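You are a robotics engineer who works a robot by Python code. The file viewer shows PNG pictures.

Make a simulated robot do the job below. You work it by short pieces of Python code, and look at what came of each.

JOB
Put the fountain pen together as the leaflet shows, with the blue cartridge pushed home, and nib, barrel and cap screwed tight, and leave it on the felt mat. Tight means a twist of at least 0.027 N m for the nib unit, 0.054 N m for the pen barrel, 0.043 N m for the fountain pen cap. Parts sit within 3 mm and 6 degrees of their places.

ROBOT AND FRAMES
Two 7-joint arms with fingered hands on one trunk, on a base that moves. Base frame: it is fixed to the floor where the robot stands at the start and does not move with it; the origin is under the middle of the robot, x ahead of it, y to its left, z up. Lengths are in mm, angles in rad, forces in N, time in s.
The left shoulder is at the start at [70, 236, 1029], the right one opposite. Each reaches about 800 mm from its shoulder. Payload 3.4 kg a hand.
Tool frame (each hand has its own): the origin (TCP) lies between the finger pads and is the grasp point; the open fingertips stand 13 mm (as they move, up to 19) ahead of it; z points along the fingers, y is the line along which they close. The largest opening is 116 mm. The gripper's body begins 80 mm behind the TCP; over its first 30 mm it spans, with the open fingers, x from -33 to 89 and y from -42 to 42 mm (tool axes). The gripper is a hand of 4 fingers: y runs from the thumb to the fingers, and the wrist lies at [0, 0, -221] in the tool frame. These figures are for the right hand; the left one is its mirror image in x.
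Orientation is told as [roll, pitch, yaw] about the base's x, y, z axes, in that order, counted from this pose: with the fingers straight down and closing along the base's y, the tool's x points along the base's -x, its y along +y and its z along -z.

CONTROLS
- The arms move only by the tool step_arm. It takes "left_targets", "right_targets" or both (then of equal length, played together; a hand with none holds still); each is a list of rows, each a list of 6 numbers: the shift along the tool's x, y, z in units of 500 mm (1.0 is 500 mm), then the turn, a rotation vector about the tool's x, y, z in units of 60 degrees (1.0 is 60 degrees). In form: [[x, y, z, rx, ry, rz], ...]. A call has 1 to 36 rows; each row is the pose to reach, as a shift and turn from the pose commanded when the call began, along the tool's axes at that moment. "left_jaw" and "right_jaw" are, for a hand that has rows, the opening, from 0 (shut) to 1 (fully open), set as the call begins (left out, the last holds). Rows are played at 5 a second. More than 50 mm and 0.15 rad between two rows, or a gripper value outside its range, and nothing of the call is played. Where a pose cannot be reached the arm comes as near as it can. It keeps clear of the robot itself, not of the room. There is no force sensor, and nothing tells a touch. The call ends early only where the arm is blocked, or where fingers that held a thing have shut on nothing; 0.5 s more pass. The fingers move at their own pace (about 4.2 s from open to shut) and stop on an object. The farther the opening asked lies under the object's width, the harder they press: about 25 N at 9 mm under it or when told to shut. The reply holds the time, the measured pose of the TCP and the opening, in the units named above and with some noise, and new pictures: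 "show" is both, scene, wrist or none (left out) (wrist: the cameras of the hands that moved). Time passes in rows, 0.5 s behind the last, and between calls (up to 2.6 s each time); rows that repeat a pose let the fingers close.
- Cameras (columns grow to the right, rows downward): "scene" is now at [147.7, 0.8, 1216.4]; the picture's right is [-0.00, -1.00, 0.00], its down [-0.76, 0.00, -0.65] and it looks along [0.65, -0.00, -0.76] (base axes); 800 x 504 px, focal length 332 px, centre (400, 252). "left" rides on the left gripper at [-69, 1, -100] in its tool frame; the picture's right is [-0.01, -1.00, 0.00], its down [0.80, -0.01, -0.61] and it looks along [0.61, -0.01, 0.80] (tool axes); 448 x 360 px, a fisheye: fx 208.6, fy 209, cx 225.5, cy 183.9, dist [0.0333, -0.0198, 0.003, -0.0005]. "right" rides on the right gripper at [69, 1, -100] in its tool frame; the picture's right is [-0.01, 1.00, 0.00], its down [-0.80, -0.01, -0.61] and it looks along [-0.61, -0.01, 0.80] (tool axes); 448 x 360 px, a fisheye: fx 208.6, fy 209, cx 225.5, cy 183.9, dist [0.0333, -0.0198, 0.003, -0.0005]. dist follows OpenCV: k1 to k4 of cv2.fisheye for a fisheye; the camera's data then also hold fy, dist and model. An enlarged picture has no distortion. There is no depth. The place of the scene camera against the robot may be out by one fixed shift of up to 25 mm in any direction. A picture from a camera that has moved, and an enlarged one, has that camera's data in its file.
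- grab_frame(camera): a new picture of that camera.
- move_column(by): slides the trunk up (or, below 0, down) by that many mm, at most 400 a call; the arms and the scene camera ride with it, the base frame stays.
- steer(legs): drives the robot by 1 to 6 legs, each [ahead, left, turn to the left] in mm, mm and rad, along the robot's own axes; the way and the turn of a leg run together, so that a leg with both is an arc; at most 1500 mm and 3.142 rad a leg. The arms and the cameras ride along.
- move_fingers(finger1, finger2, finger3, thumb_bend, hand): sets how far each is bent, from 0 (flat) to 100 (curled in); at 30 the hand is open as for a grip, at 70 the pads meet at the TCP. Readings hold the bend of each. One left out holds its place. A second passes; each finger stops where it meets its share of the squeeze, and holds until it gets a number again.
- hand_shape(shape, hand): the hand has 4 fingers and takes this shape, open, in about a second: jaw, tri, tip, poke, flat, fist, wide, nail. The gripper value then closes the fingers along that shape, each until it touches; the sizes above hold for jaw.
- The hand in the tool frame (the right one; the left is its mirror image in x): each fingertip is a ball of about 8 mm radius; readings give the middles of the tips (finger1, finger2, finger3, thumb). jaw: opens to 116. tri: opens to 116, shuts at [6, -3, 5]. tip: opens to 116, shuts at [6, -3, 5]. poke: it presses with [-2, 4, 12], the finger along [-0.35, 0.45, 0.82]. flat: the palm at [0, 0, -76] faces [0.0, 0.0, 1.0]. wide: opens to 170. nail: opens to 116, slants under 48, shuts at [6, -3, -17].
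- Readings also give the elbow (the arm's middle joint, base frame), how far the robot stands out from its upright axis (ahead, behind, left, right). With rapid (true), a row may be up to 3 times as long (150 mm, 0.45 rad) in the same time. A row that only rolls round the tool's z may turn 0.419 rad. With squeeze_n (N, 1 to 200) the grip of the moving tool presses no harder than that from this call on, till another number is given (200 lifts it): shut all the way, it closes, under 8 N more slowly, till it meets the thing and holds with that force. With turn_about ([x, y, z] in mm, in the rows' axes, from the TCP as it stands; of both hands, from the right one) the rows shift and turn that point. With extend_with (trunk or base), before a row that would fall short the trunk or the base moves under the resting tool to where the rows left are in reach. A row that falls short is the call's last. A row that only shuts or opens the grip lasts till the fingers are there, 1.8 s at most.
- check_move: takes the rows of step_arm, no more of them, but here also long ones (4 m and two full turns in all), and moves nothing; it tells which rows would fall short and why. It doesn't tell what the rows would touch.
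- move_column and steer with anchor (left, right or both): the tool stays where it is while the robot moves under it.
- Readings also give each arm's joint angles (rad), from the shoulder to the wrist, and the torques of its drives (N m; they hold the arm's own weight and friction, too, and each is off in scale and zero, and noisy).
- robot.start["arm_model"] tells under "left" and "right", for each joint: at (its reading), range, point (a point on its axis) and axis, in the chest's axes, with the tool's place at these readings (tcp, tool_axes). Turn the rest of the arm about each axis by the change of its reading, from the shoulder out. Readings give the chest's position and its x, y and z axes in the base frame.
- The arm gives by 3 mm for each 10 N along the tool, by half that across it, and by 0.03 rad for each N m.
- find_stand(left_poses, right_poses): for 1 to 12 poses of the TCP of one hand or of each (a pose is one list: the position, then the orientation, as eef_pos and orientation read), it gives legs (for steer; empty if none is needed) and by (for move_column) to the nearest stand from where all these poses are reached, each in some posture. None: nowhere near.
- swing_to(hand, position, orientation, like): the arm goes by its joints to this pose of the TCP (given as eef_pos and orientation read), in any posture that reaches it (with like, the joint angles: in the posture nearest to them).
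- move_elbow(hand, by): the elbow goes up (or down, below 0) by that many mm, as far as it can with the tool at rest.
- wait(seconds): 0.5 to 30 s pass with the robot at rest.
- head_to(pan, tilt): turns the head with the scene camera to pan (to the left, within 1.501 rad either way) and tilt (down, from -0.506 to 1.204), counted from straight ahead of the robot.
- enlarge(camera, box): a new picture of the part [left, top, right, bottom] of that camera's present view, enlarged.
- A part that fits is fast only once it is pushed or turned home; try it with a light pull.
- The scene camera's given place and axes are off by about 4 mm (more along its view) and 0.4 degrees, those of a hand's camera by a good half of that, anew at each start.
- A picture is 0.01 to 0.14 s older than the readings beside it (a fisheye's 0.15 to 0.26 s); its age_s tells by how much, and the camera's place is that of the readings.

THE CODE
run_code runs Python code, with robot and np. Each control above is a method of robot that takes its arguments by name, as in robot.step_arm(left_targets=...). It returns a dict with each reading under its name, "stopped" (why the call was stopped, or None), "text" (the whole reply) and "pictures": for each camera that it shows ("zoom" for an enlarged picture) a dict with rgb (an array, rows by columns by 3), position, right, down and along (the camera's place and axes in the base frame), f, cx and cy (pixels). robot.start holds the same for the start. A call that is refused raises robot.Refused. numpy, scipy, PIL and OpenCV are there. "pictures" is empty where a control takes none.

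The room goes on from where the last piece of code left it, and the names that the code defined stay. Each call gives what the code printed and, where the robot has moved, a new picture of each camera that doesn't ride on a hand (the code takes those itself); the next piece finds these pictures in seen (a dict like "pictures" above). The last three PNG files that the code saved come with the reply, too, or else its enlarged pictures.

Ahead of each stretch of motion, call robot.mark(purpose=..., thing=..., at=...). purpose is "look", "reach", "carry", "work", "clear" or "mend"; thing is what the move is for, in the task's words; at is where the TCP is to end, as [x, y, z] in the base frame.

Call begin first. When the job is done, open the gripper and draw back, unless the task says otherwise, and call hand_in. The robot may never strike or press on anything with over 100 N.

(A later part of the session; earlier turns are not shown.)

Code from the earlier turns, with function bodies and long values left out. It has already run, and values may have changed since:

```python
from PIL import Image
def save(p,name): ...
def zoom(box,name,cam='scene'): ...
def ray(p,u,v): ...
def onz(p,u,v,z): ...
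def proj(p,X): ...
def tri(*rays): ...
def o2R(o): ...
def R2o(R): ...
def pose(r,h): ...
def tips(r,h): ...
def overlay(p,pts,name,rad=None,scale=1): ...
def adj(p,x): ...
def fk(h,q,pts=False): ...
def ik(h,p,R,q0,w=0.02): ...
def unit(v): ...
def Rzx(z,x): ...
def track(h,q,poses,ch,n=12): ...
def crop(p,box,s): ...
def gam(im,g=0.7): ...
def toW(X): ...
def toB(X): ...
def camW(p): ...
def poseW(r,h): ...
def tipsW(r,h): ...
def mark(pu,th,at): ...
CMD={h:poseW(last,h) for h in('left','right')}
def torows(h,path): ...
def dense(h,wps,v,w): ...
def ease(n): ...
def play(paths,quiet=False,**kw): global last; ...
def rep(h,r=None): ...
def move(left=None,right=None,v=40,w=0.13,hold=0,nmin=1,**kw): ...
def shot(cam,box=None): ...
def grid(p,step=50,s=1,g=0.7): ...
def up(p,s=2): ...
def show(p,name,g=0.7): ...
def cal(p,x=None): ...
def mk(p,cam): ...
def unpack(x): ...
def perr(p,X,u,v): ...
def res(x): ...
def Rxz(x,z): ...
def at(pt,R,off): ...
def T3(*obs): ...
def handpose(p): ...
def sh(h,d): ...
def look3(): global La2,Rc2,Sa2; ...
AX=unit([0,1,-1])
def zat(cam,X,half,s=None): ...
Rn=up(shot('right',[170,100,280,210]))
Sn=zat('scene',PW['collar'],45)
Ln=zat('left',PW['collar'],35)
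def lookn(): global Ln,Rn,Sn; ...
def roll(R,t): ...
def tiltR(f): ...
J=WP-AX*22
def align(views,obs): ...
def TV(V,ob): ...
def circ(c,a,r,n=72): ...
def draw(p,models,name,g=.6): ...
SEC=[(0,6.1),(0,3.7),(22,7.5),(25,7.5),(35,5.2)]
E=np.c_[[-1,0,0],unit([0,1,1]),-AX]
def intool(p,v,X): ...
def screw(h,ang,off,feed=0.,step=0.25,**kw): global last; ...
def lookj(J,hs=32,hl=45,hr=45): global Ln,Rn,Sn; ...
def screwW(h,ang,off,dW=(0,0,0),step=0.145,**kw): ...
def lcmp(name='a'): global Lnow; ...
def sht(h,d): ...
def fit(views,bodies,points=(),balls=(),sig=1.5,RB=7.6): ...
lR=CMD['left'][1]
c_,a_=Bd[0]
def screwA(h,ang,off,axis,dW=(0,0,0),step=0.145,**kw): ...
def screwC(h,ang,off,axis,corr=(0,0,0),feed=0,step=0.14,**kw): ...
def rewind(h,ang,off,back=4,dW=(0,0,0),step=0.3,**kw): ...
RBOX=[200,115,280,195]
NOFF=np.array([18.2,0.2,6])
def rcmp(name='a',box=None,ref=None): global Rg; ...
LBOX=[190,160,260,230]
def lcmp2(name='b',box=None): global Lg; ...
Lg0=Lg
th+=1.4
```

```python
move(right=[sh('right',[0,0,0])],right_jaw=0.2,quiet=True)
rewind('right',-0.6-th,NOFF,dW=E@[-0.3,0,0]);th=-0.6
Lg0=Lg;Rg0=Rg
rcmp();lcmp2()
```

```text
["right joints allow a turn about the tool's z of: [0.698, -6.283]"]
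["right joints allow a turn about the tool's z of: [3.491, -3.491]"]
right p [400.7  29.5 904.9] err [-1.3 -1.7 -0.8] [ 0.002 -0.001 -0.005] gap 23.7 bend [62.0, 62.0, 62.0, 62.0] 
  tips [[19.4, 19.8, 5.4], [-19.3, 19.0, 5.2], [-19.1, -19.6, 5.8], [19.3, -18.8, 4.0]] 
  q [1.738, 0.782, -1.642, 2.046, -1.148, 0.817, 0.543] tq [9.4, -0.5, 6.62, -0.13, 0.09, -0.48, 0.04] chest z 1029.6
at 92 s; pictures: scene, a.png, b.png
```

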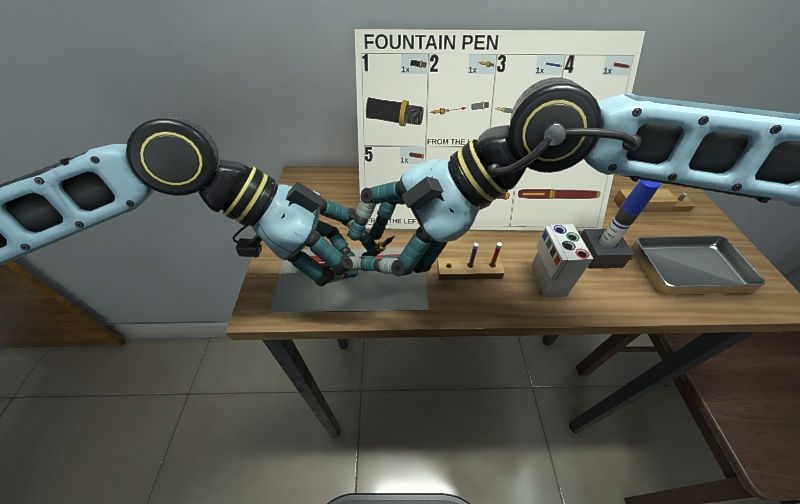

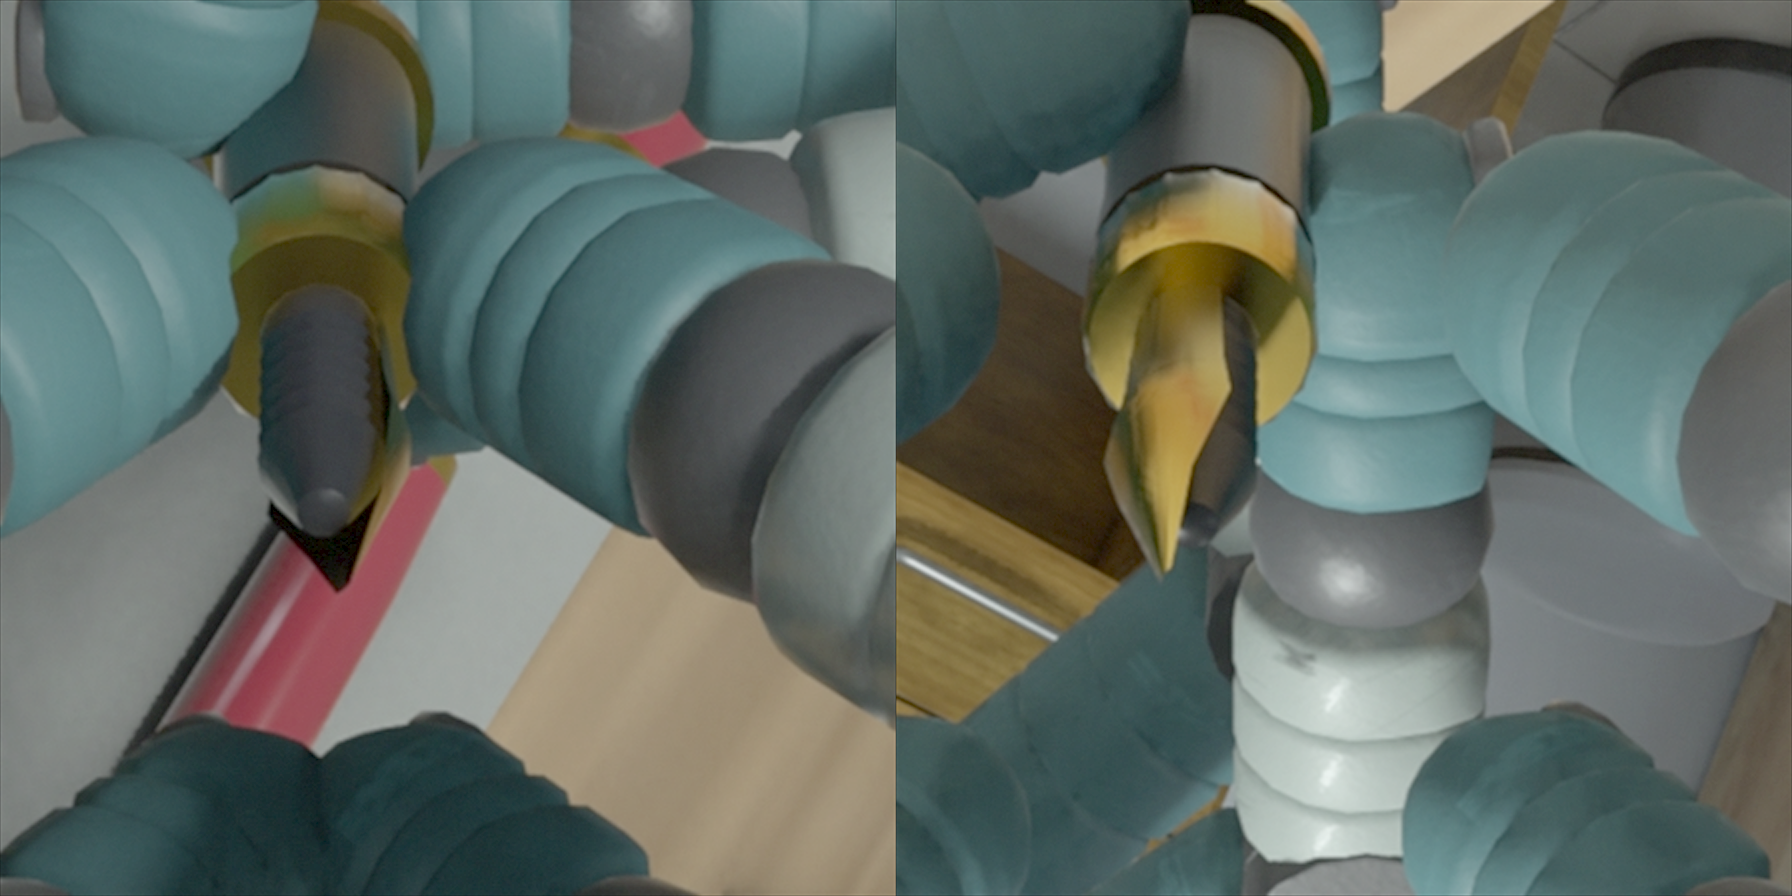

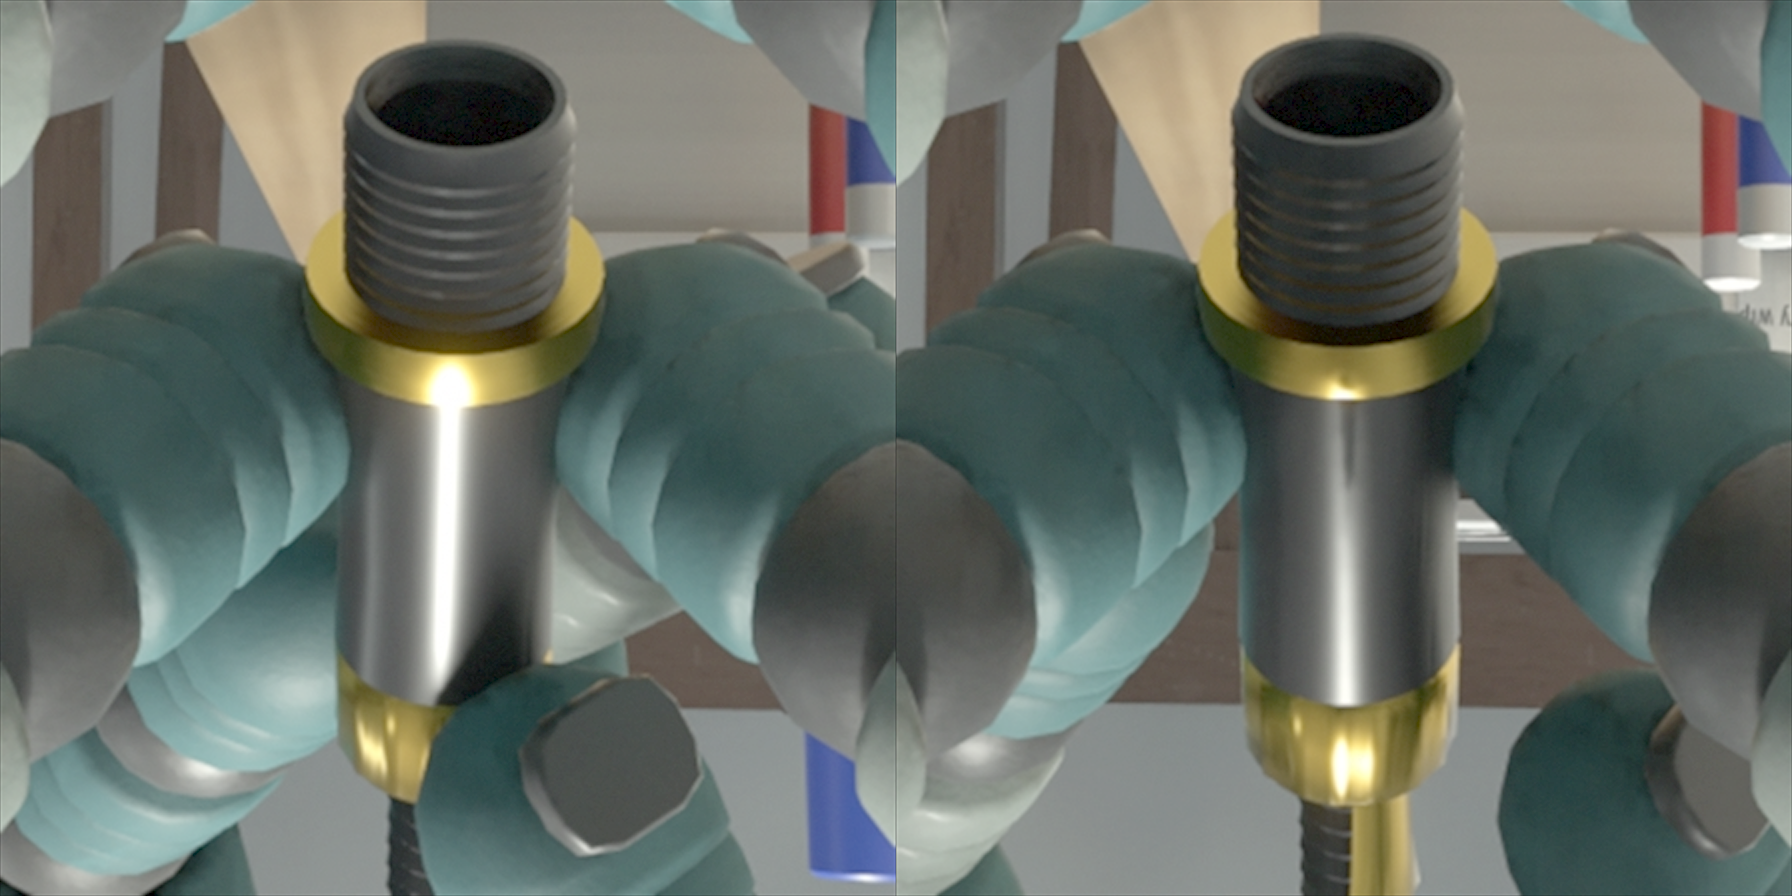

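```python
move(right=[sht('right',[-0.3,-0.9,0])],quiet=True)
move(right=[sh('right',[0,0,0])],right_jaw=0.0,squeeze_n=12)
Rg0=up(shot('right',RBOX));Lg0=up(shot('left',LBOX))
screwC('right',0.9,NOFF,AX,feed=0.15,step=0.1);th+=.9;rep('left')
rcmp();lcmp2()
```

```text
["right joints allow a turn about the tool's z of: [3.491, -3.491]"]
["right joints allow a turn about the tool's z of: [3.491, -3.491]"]
right p [401.4  31.9 905.1] err [-1.2  0.1 -1.1] [-0.001 -0.001 -0.007] gap 7.1 bend [68.0, 71.0, 71.0, 66.0] 
  tips [[19.5, 11.3, 3.1], [-19.5, 4.6, 3.2], [-19.6, -6.8, 3.2], [19.2, -12.3, 3.8]] 
  q [1.742, 0.778, -1.641, 2.044, -1.147, 0.819, 0.546] tq [9.61, -0.31, 6.93, -0.27, 0.12, -0.55, 0.02] chest z 1029.6
["right joints allow a turn about the tool's z of: [2.618, -4.363]"]
right p [417.6  33.  906.8] err [-0.7 -0.4 -0.8] [-0.    -0.002  0.001] gap 6.5 bend [68.0, 71.0, 71.0, 67.0] 
  tips [[20.3, 11.1, 4.3], [-19.5, 4.6, 3.2], [-19.0, -4.6, 2.8], [18.7, -11.2, 3.6]] 
  q [1.826, 0.742, -1.738, 1.97, -1.038, 0.784, 1.349] tq [10.79, -0.03, 6.94, -0.8, 0.01, -0.43, 0.05] chest z 1029.6
left p [410.6  53.2 866.8] err [ 0.2 -0.7  1.9] [0.    0.003 0.002] gap 2.4 bend [71.0, 68.0, 67.0, 71.0] 
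  tips [[-19.5, 5.7, 3.4], [18.4, 10.4, 4.2], [19.6, -12.9, 5.2], [-19.1, -7.1, 4.2]] 
  q [1.281, 1.004, -1.262, 2.073, 1.895, -1.031, -2.196] tq [9.65, 1.05, 5.85, 0.77, 0.31, 0.36, -0.01] chest z 1029.6
at 96 s; pictures: scene, a.png, b.png
```

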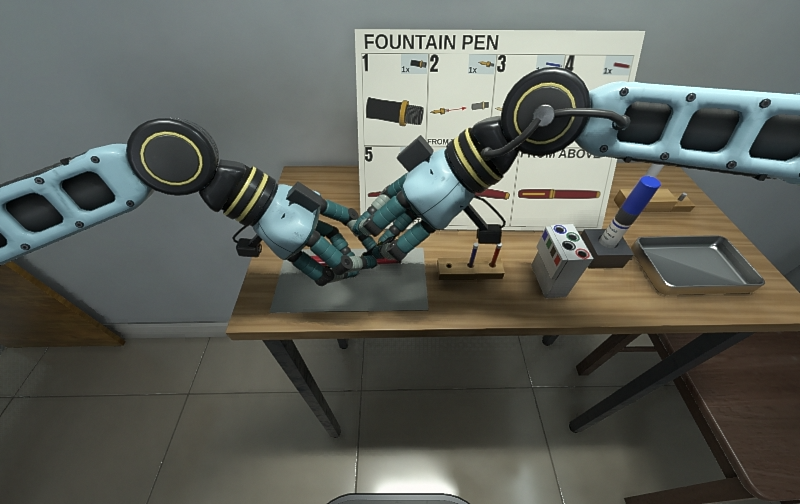

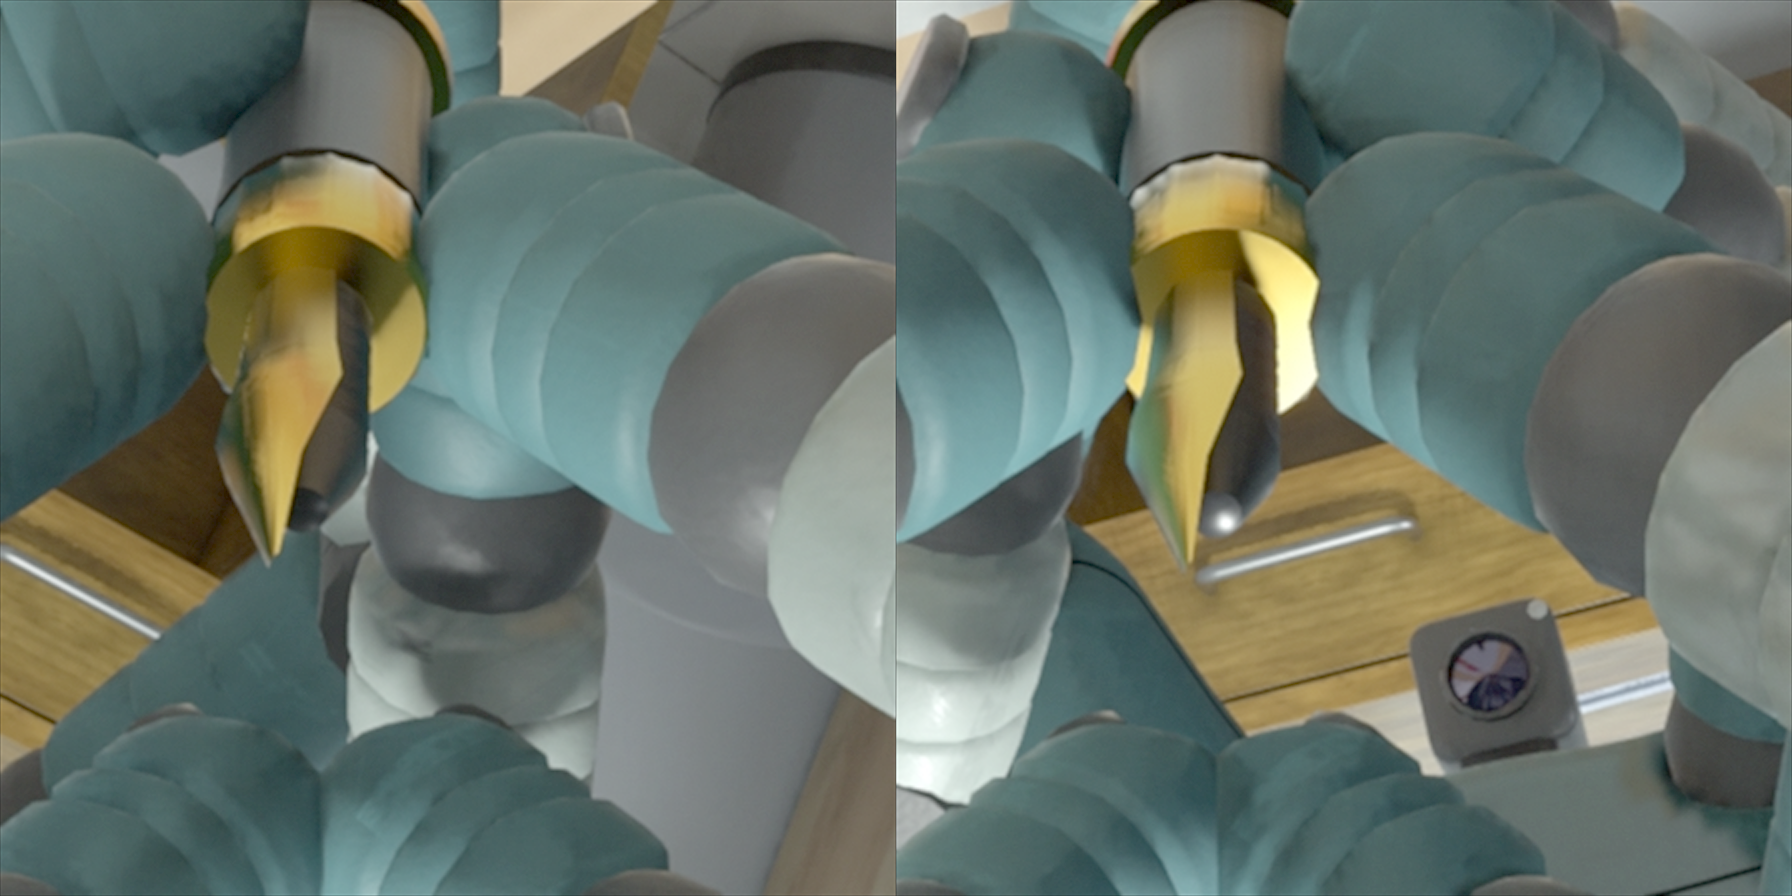

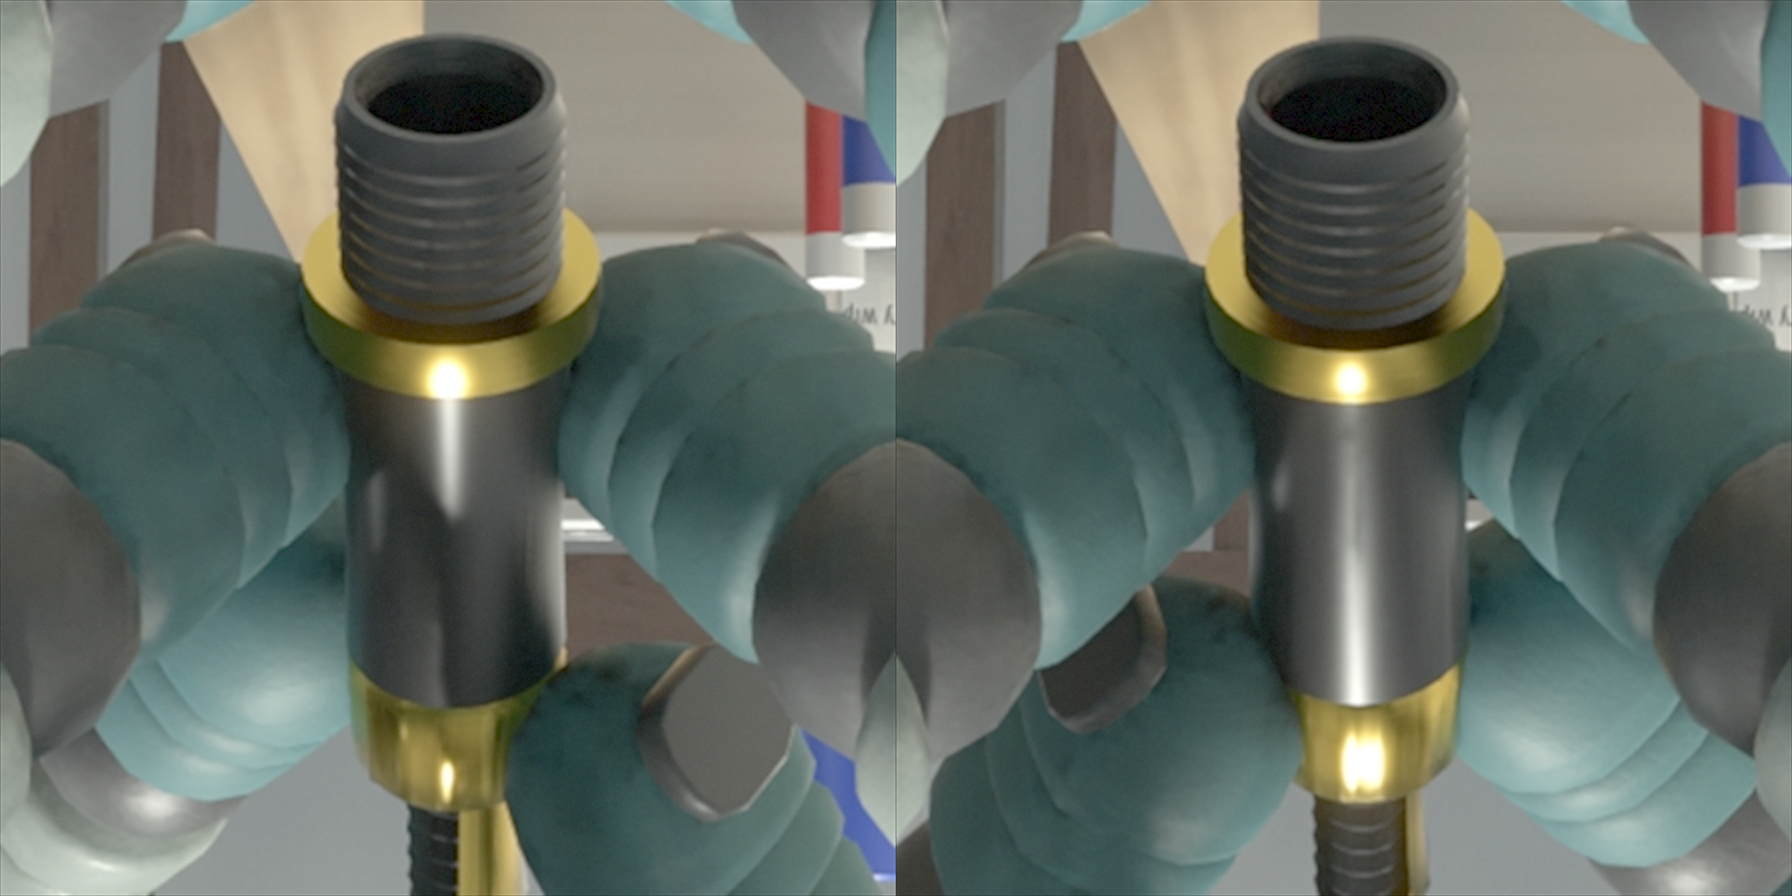

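```python
Lg0=Lg;Rg0=Rg
screwC('right',0.5,NOFF,AX,corr=E@[0.3,0,0],step=0.1);th+=.5;rep('left')
rcmp();lcmp2()
```

```text
["right joints allow a turn about the tool's z of: [2.094, -4.887]"]
right p [423.6  29.9 903.7] err [-2.  -0.1 -0.6] [ 0.001 -0.     0.004] gap 6.6 bend [68.0, 71.0, 71.0, 67.0] 
  tips [[20.3, 11.1, 4.3], [-19.5, 4.6, 3.2], [-19.0, -4.6, 2.8], [17.4, -11.0, 4.2]] 
  q [1.873, 0.731, -1.806, 1.943, -0.963, 0.759, 1.775] tq [10.55, 0.55, 6.29, -0.49, 0.07, -0.32, 0.07] chest z 1029.6
left p [410.5  53.2 866.6] err [ 0.1 -0.8  1.7] [0.    0.002 0.003] gap 2.4 bend [71.0, 68.0, 67.0, 71.0] 
  tips [[-19.5, 5.7, 3.4], [18.4, 10.4, 4.2], [19.6, -12.9, 5.2], [-19.1, -7.1, 4.2]] 
  q [1.281, 1.004, -1.262, 2.073, 1.894, -1.031, -2.196] tq [9.83, 1.38, 6.18, 0.37, 0.27, 0.45, 0.03] chest z 1029.6
at 98 s; pictures: scene, a.png, b.png
```

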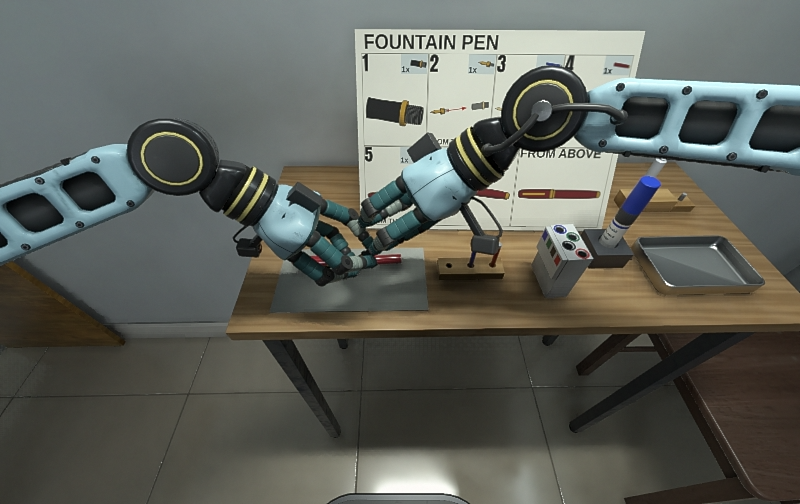

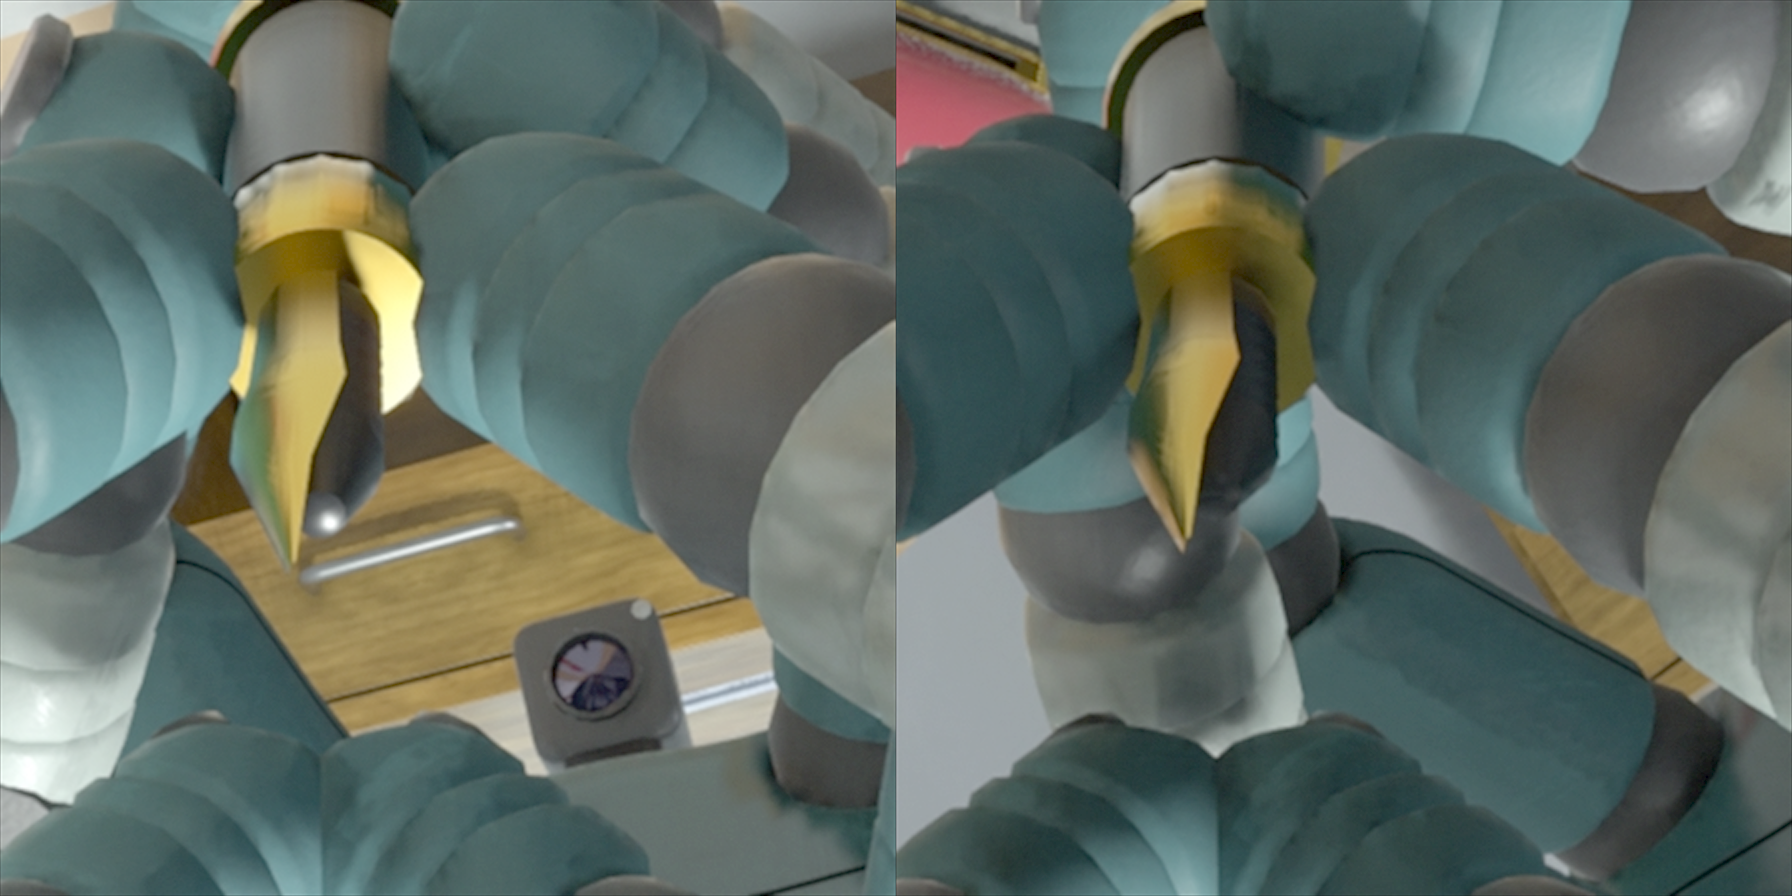

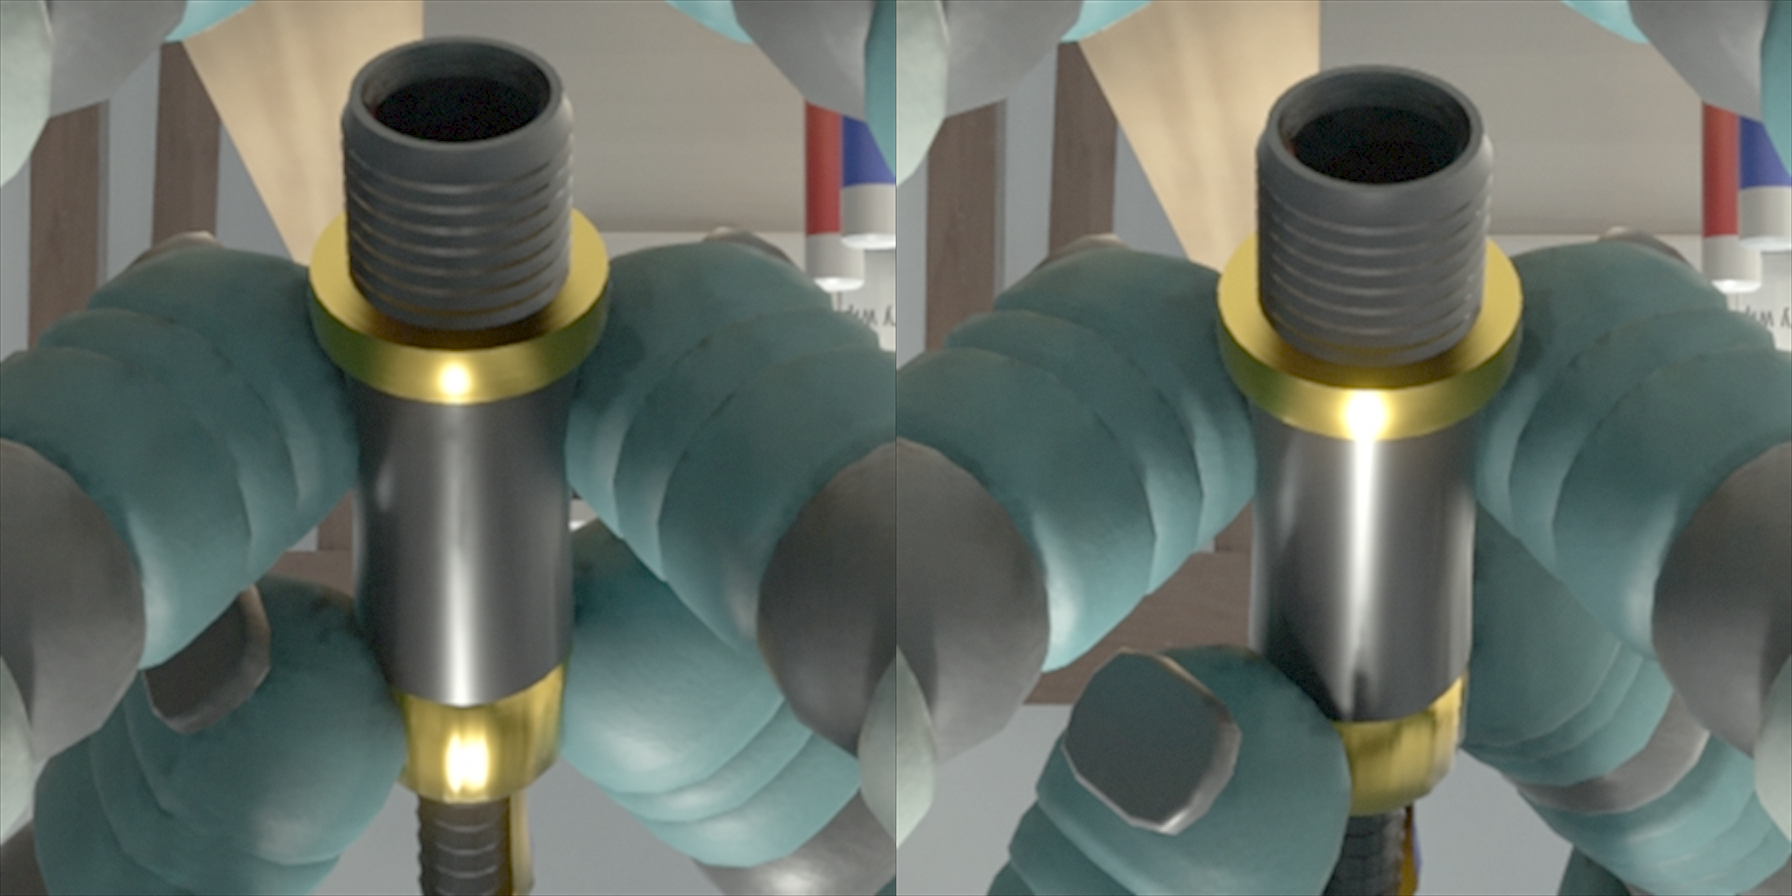

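```python
Rtw=Rg
mark('mend','grip section',sht('left',[0,0,-3.5])[0])
move(left=[sh('left',[0,0,0])],left_jaw=0.18,quiet=True)
move(left=[sht('left',[0,0,-3.5])],v=2)
rep('right')
Rg0=Rg;lookj(J+AX*5,36,50,50);rcmp('d');show(Rn,'a',.6);show(Sn,'b',.6);show(Ln,'c',.6)
```

```text
["left joints allow a turn about the tool's z of: [0.698, -5.76]"]
["left joints allow a turn about the tool's z of: [0.698, -5.76]"]
left p [410.2  54.7 868.6] err [-0.2 -1.7  1.2] [0.    0.002 0.003] gap 21.5 bend [63.0, 63.0, 63.0, 62.0] 
  tips [[-18.8, 18.9, 5.0], [19.7, 17.8, 3.7], [18.9, -17.0, 5.7], [-19.2, -18.7, 4.7]] 
  q [1.283, 1.011, -1.257, 2.075, 1.901, -1.035, -2.197] tq [10.16, 1.71, 6.16, 0.32, 0.33, 0.5, 0.0] chest z 1029.6
right p [423.7  30.  904.1] err [-1.9 -0.1 -0.2] [-0.    -0.001  0.003] gap 6.5 bend [68.0, 71.0, 71.0, 67.0] 
  tips [[20.3, 11.1, 4.3], [-19.5, 4.6, 3.2], [-19.0, -4.6, 2.8], [17.4, -11.0, 4.2]] 
  q [1.874, 0.73, -1.805, 1.941, -0.963, 0.759, 1.777] tq [10.17, -0.07, 6.86, -0.53, 0.26, -0.41, 0.03] chest z 1029.6
at 100 s; pictures: scene, a.png, b.png, c.png
```

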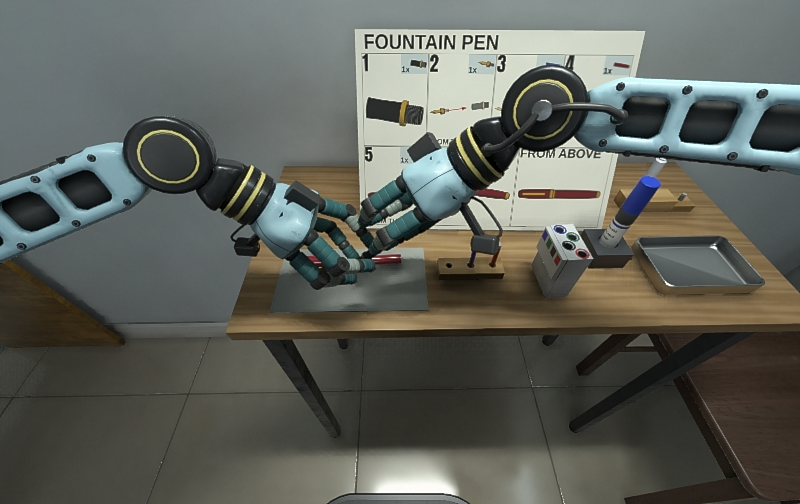

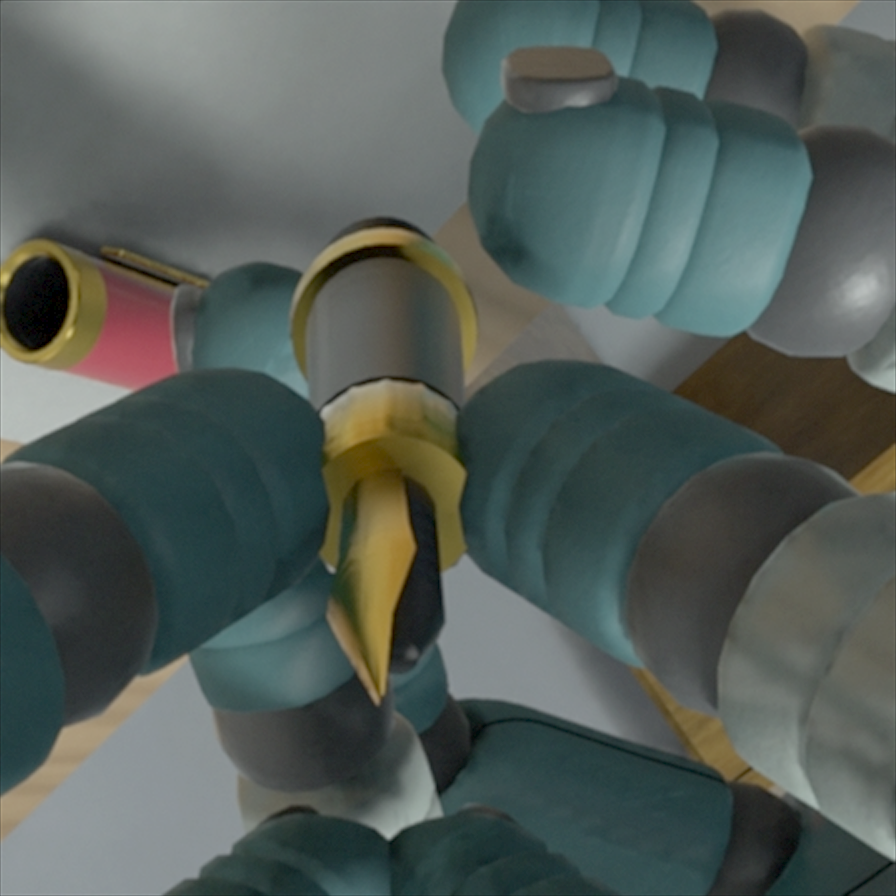

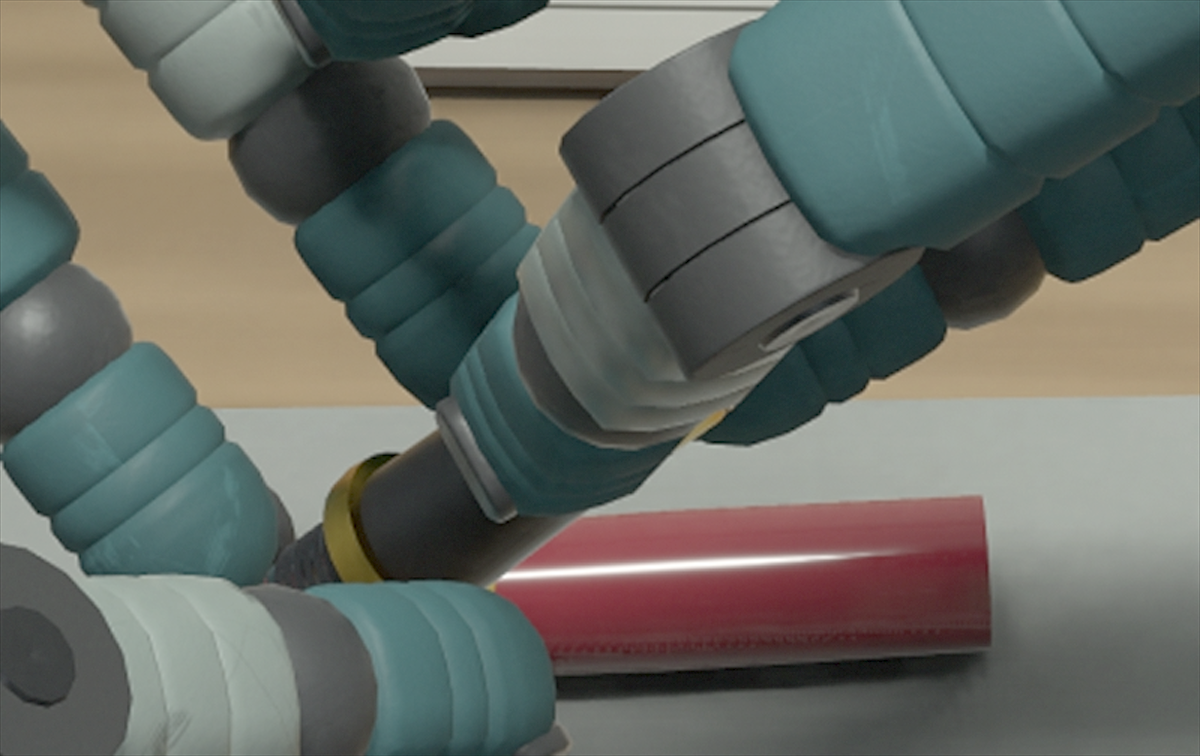

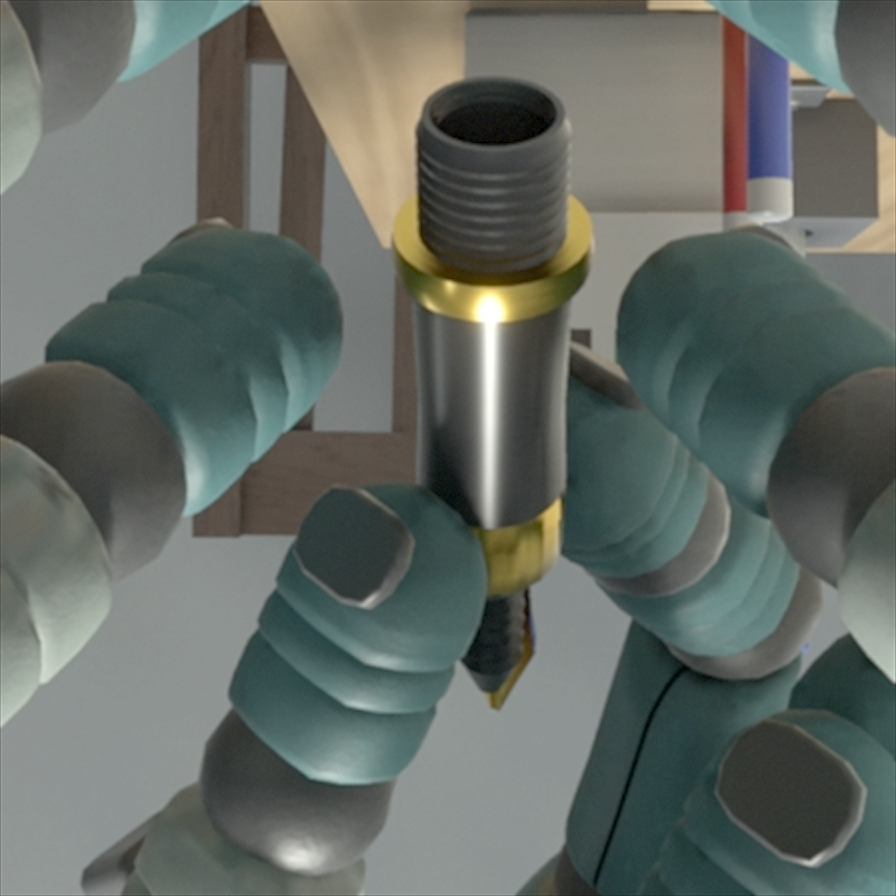

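View /workdir/runs/start0/d.png

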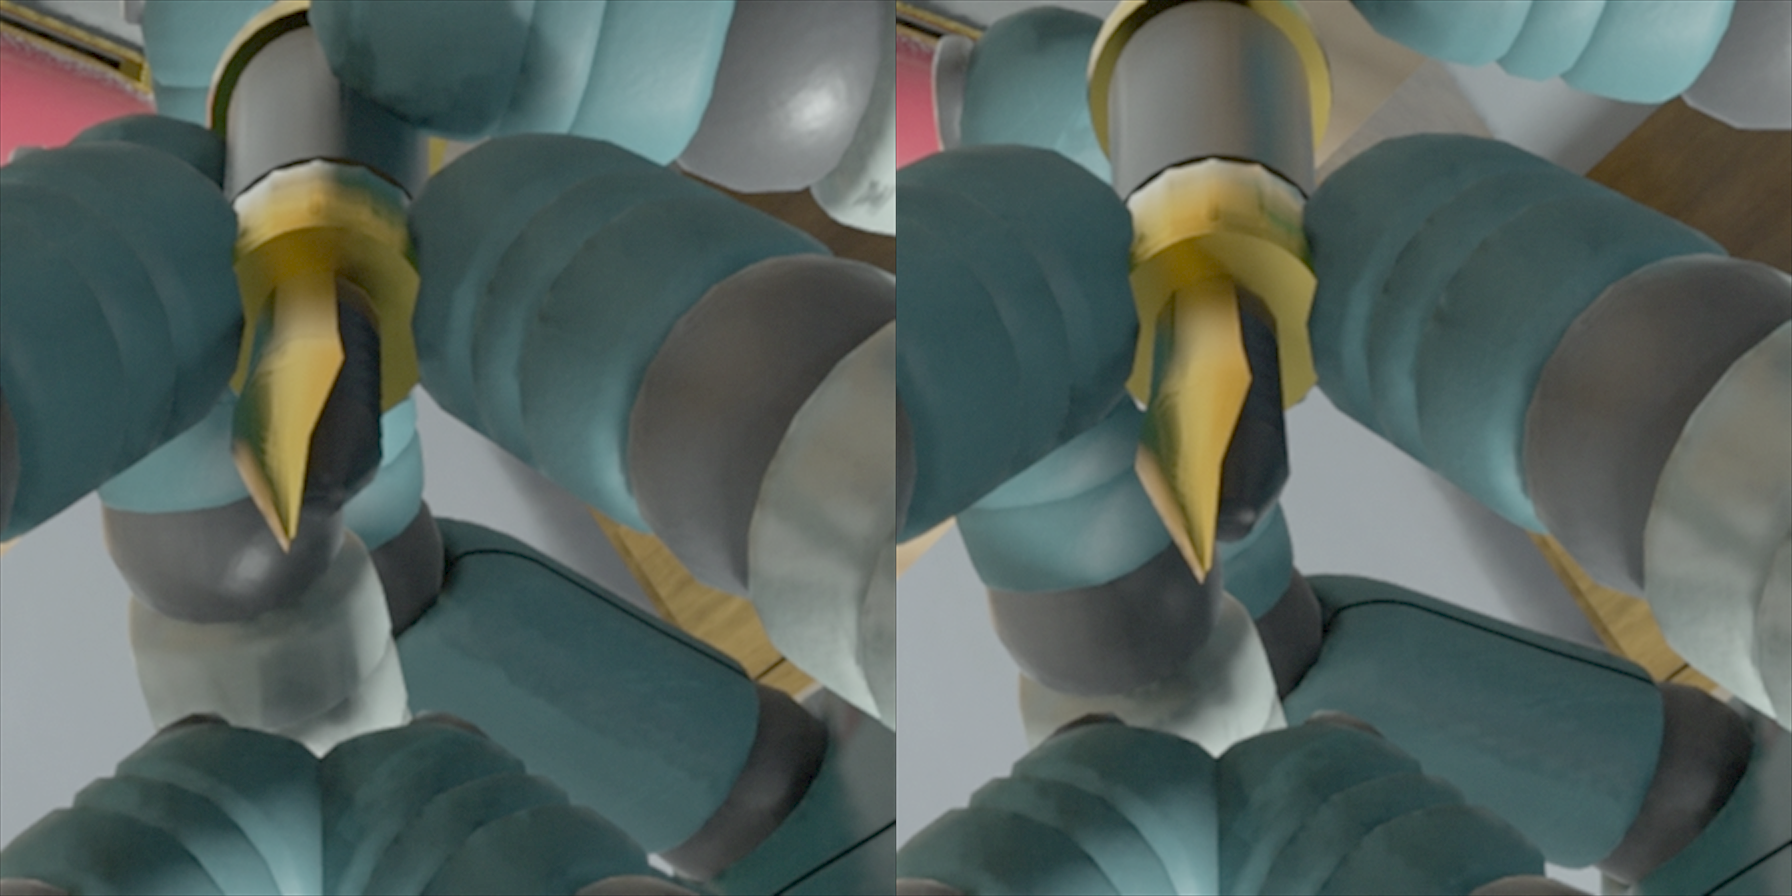

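```python
ob=[(0,22,7.4,[(290,325),(478,325),(384,243)]),(0,0,6.05,[(389,376),(320,408),(457,406)]),(0,-7.7,5.9,[(390,439),(331,570),(450,565)]),
(1,22,7.4,[(349,500),(384,453),(382,578)]),(1,25,7.4,[(324,520),(343,582)]),
(2,25,7.4,[(393,243),(593,243),(493,285)]),(2,22,7.4,[(492,322)]),(2,0,6.05,[(495,528),(418,472),(567,472)]),(2,-7.7,5.9,[(497,596),(563,545)]),(2,35,0,[(493.5,111)])]
lp=CMD['left'][0]
V,Bd,P,Bl=fit([Rn,Sn,Ln],[(c_,AX,ob)],[[(378,706),None,(496,711)]],[(lp+lR@[19,19,5],[(0,[(469,185),(490,256),(550,298)]),(1,[(555,690),(520,610)]),(2,[(342,325),(255,229),(315,258)])]),(lp+lR@[19,-19,5],[(2,[(616,330),(705,232),(643,262)]),(1,[(432,407),(398,380)])])])
c_,a_=Bd[0];print('axis in L',a_@lR,'in R',a_@CMD['right'][1],'face rel tips',(c_-Bl.mean(0))@lR,'s15.5',(c_+15.5*a_-Bl.mean(0))@lR,(Bl-lp)@lR)
print(intool(Ln,V[2],c_+15.5*a_),intool(Ln,V[2],Bl.mean(0)))
for p,n in zip(V,'abc'): draw(p,[(c_,a_,SEC+[(-7.7,5.9)])]+[(b_,b_-p['position'],[(0,7.6)]) for b_ in Bl],n)
```

```text
rms mm 0.139 max 0.69 at 6 cam shifts [ 0.3  0.6 -0.7  0.6  0.1  0.5 -1.1 -0.7  0.2]
axis in L [-1.     0.012  0.014] in R [ 0.018 -0.001  1.   ] face rel tips [15.753 -1.161  0.338] s15.5 [ 0.256 -0.97   0.551] [[ 19.319  17.432   5.421]
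 [ 19.298 -18.653   5.447]]
[17.519 -1.173  3.84 ] [17.262 -0.204  3.288]
at 100 s; pictures: a.png, b.png, c.png
```

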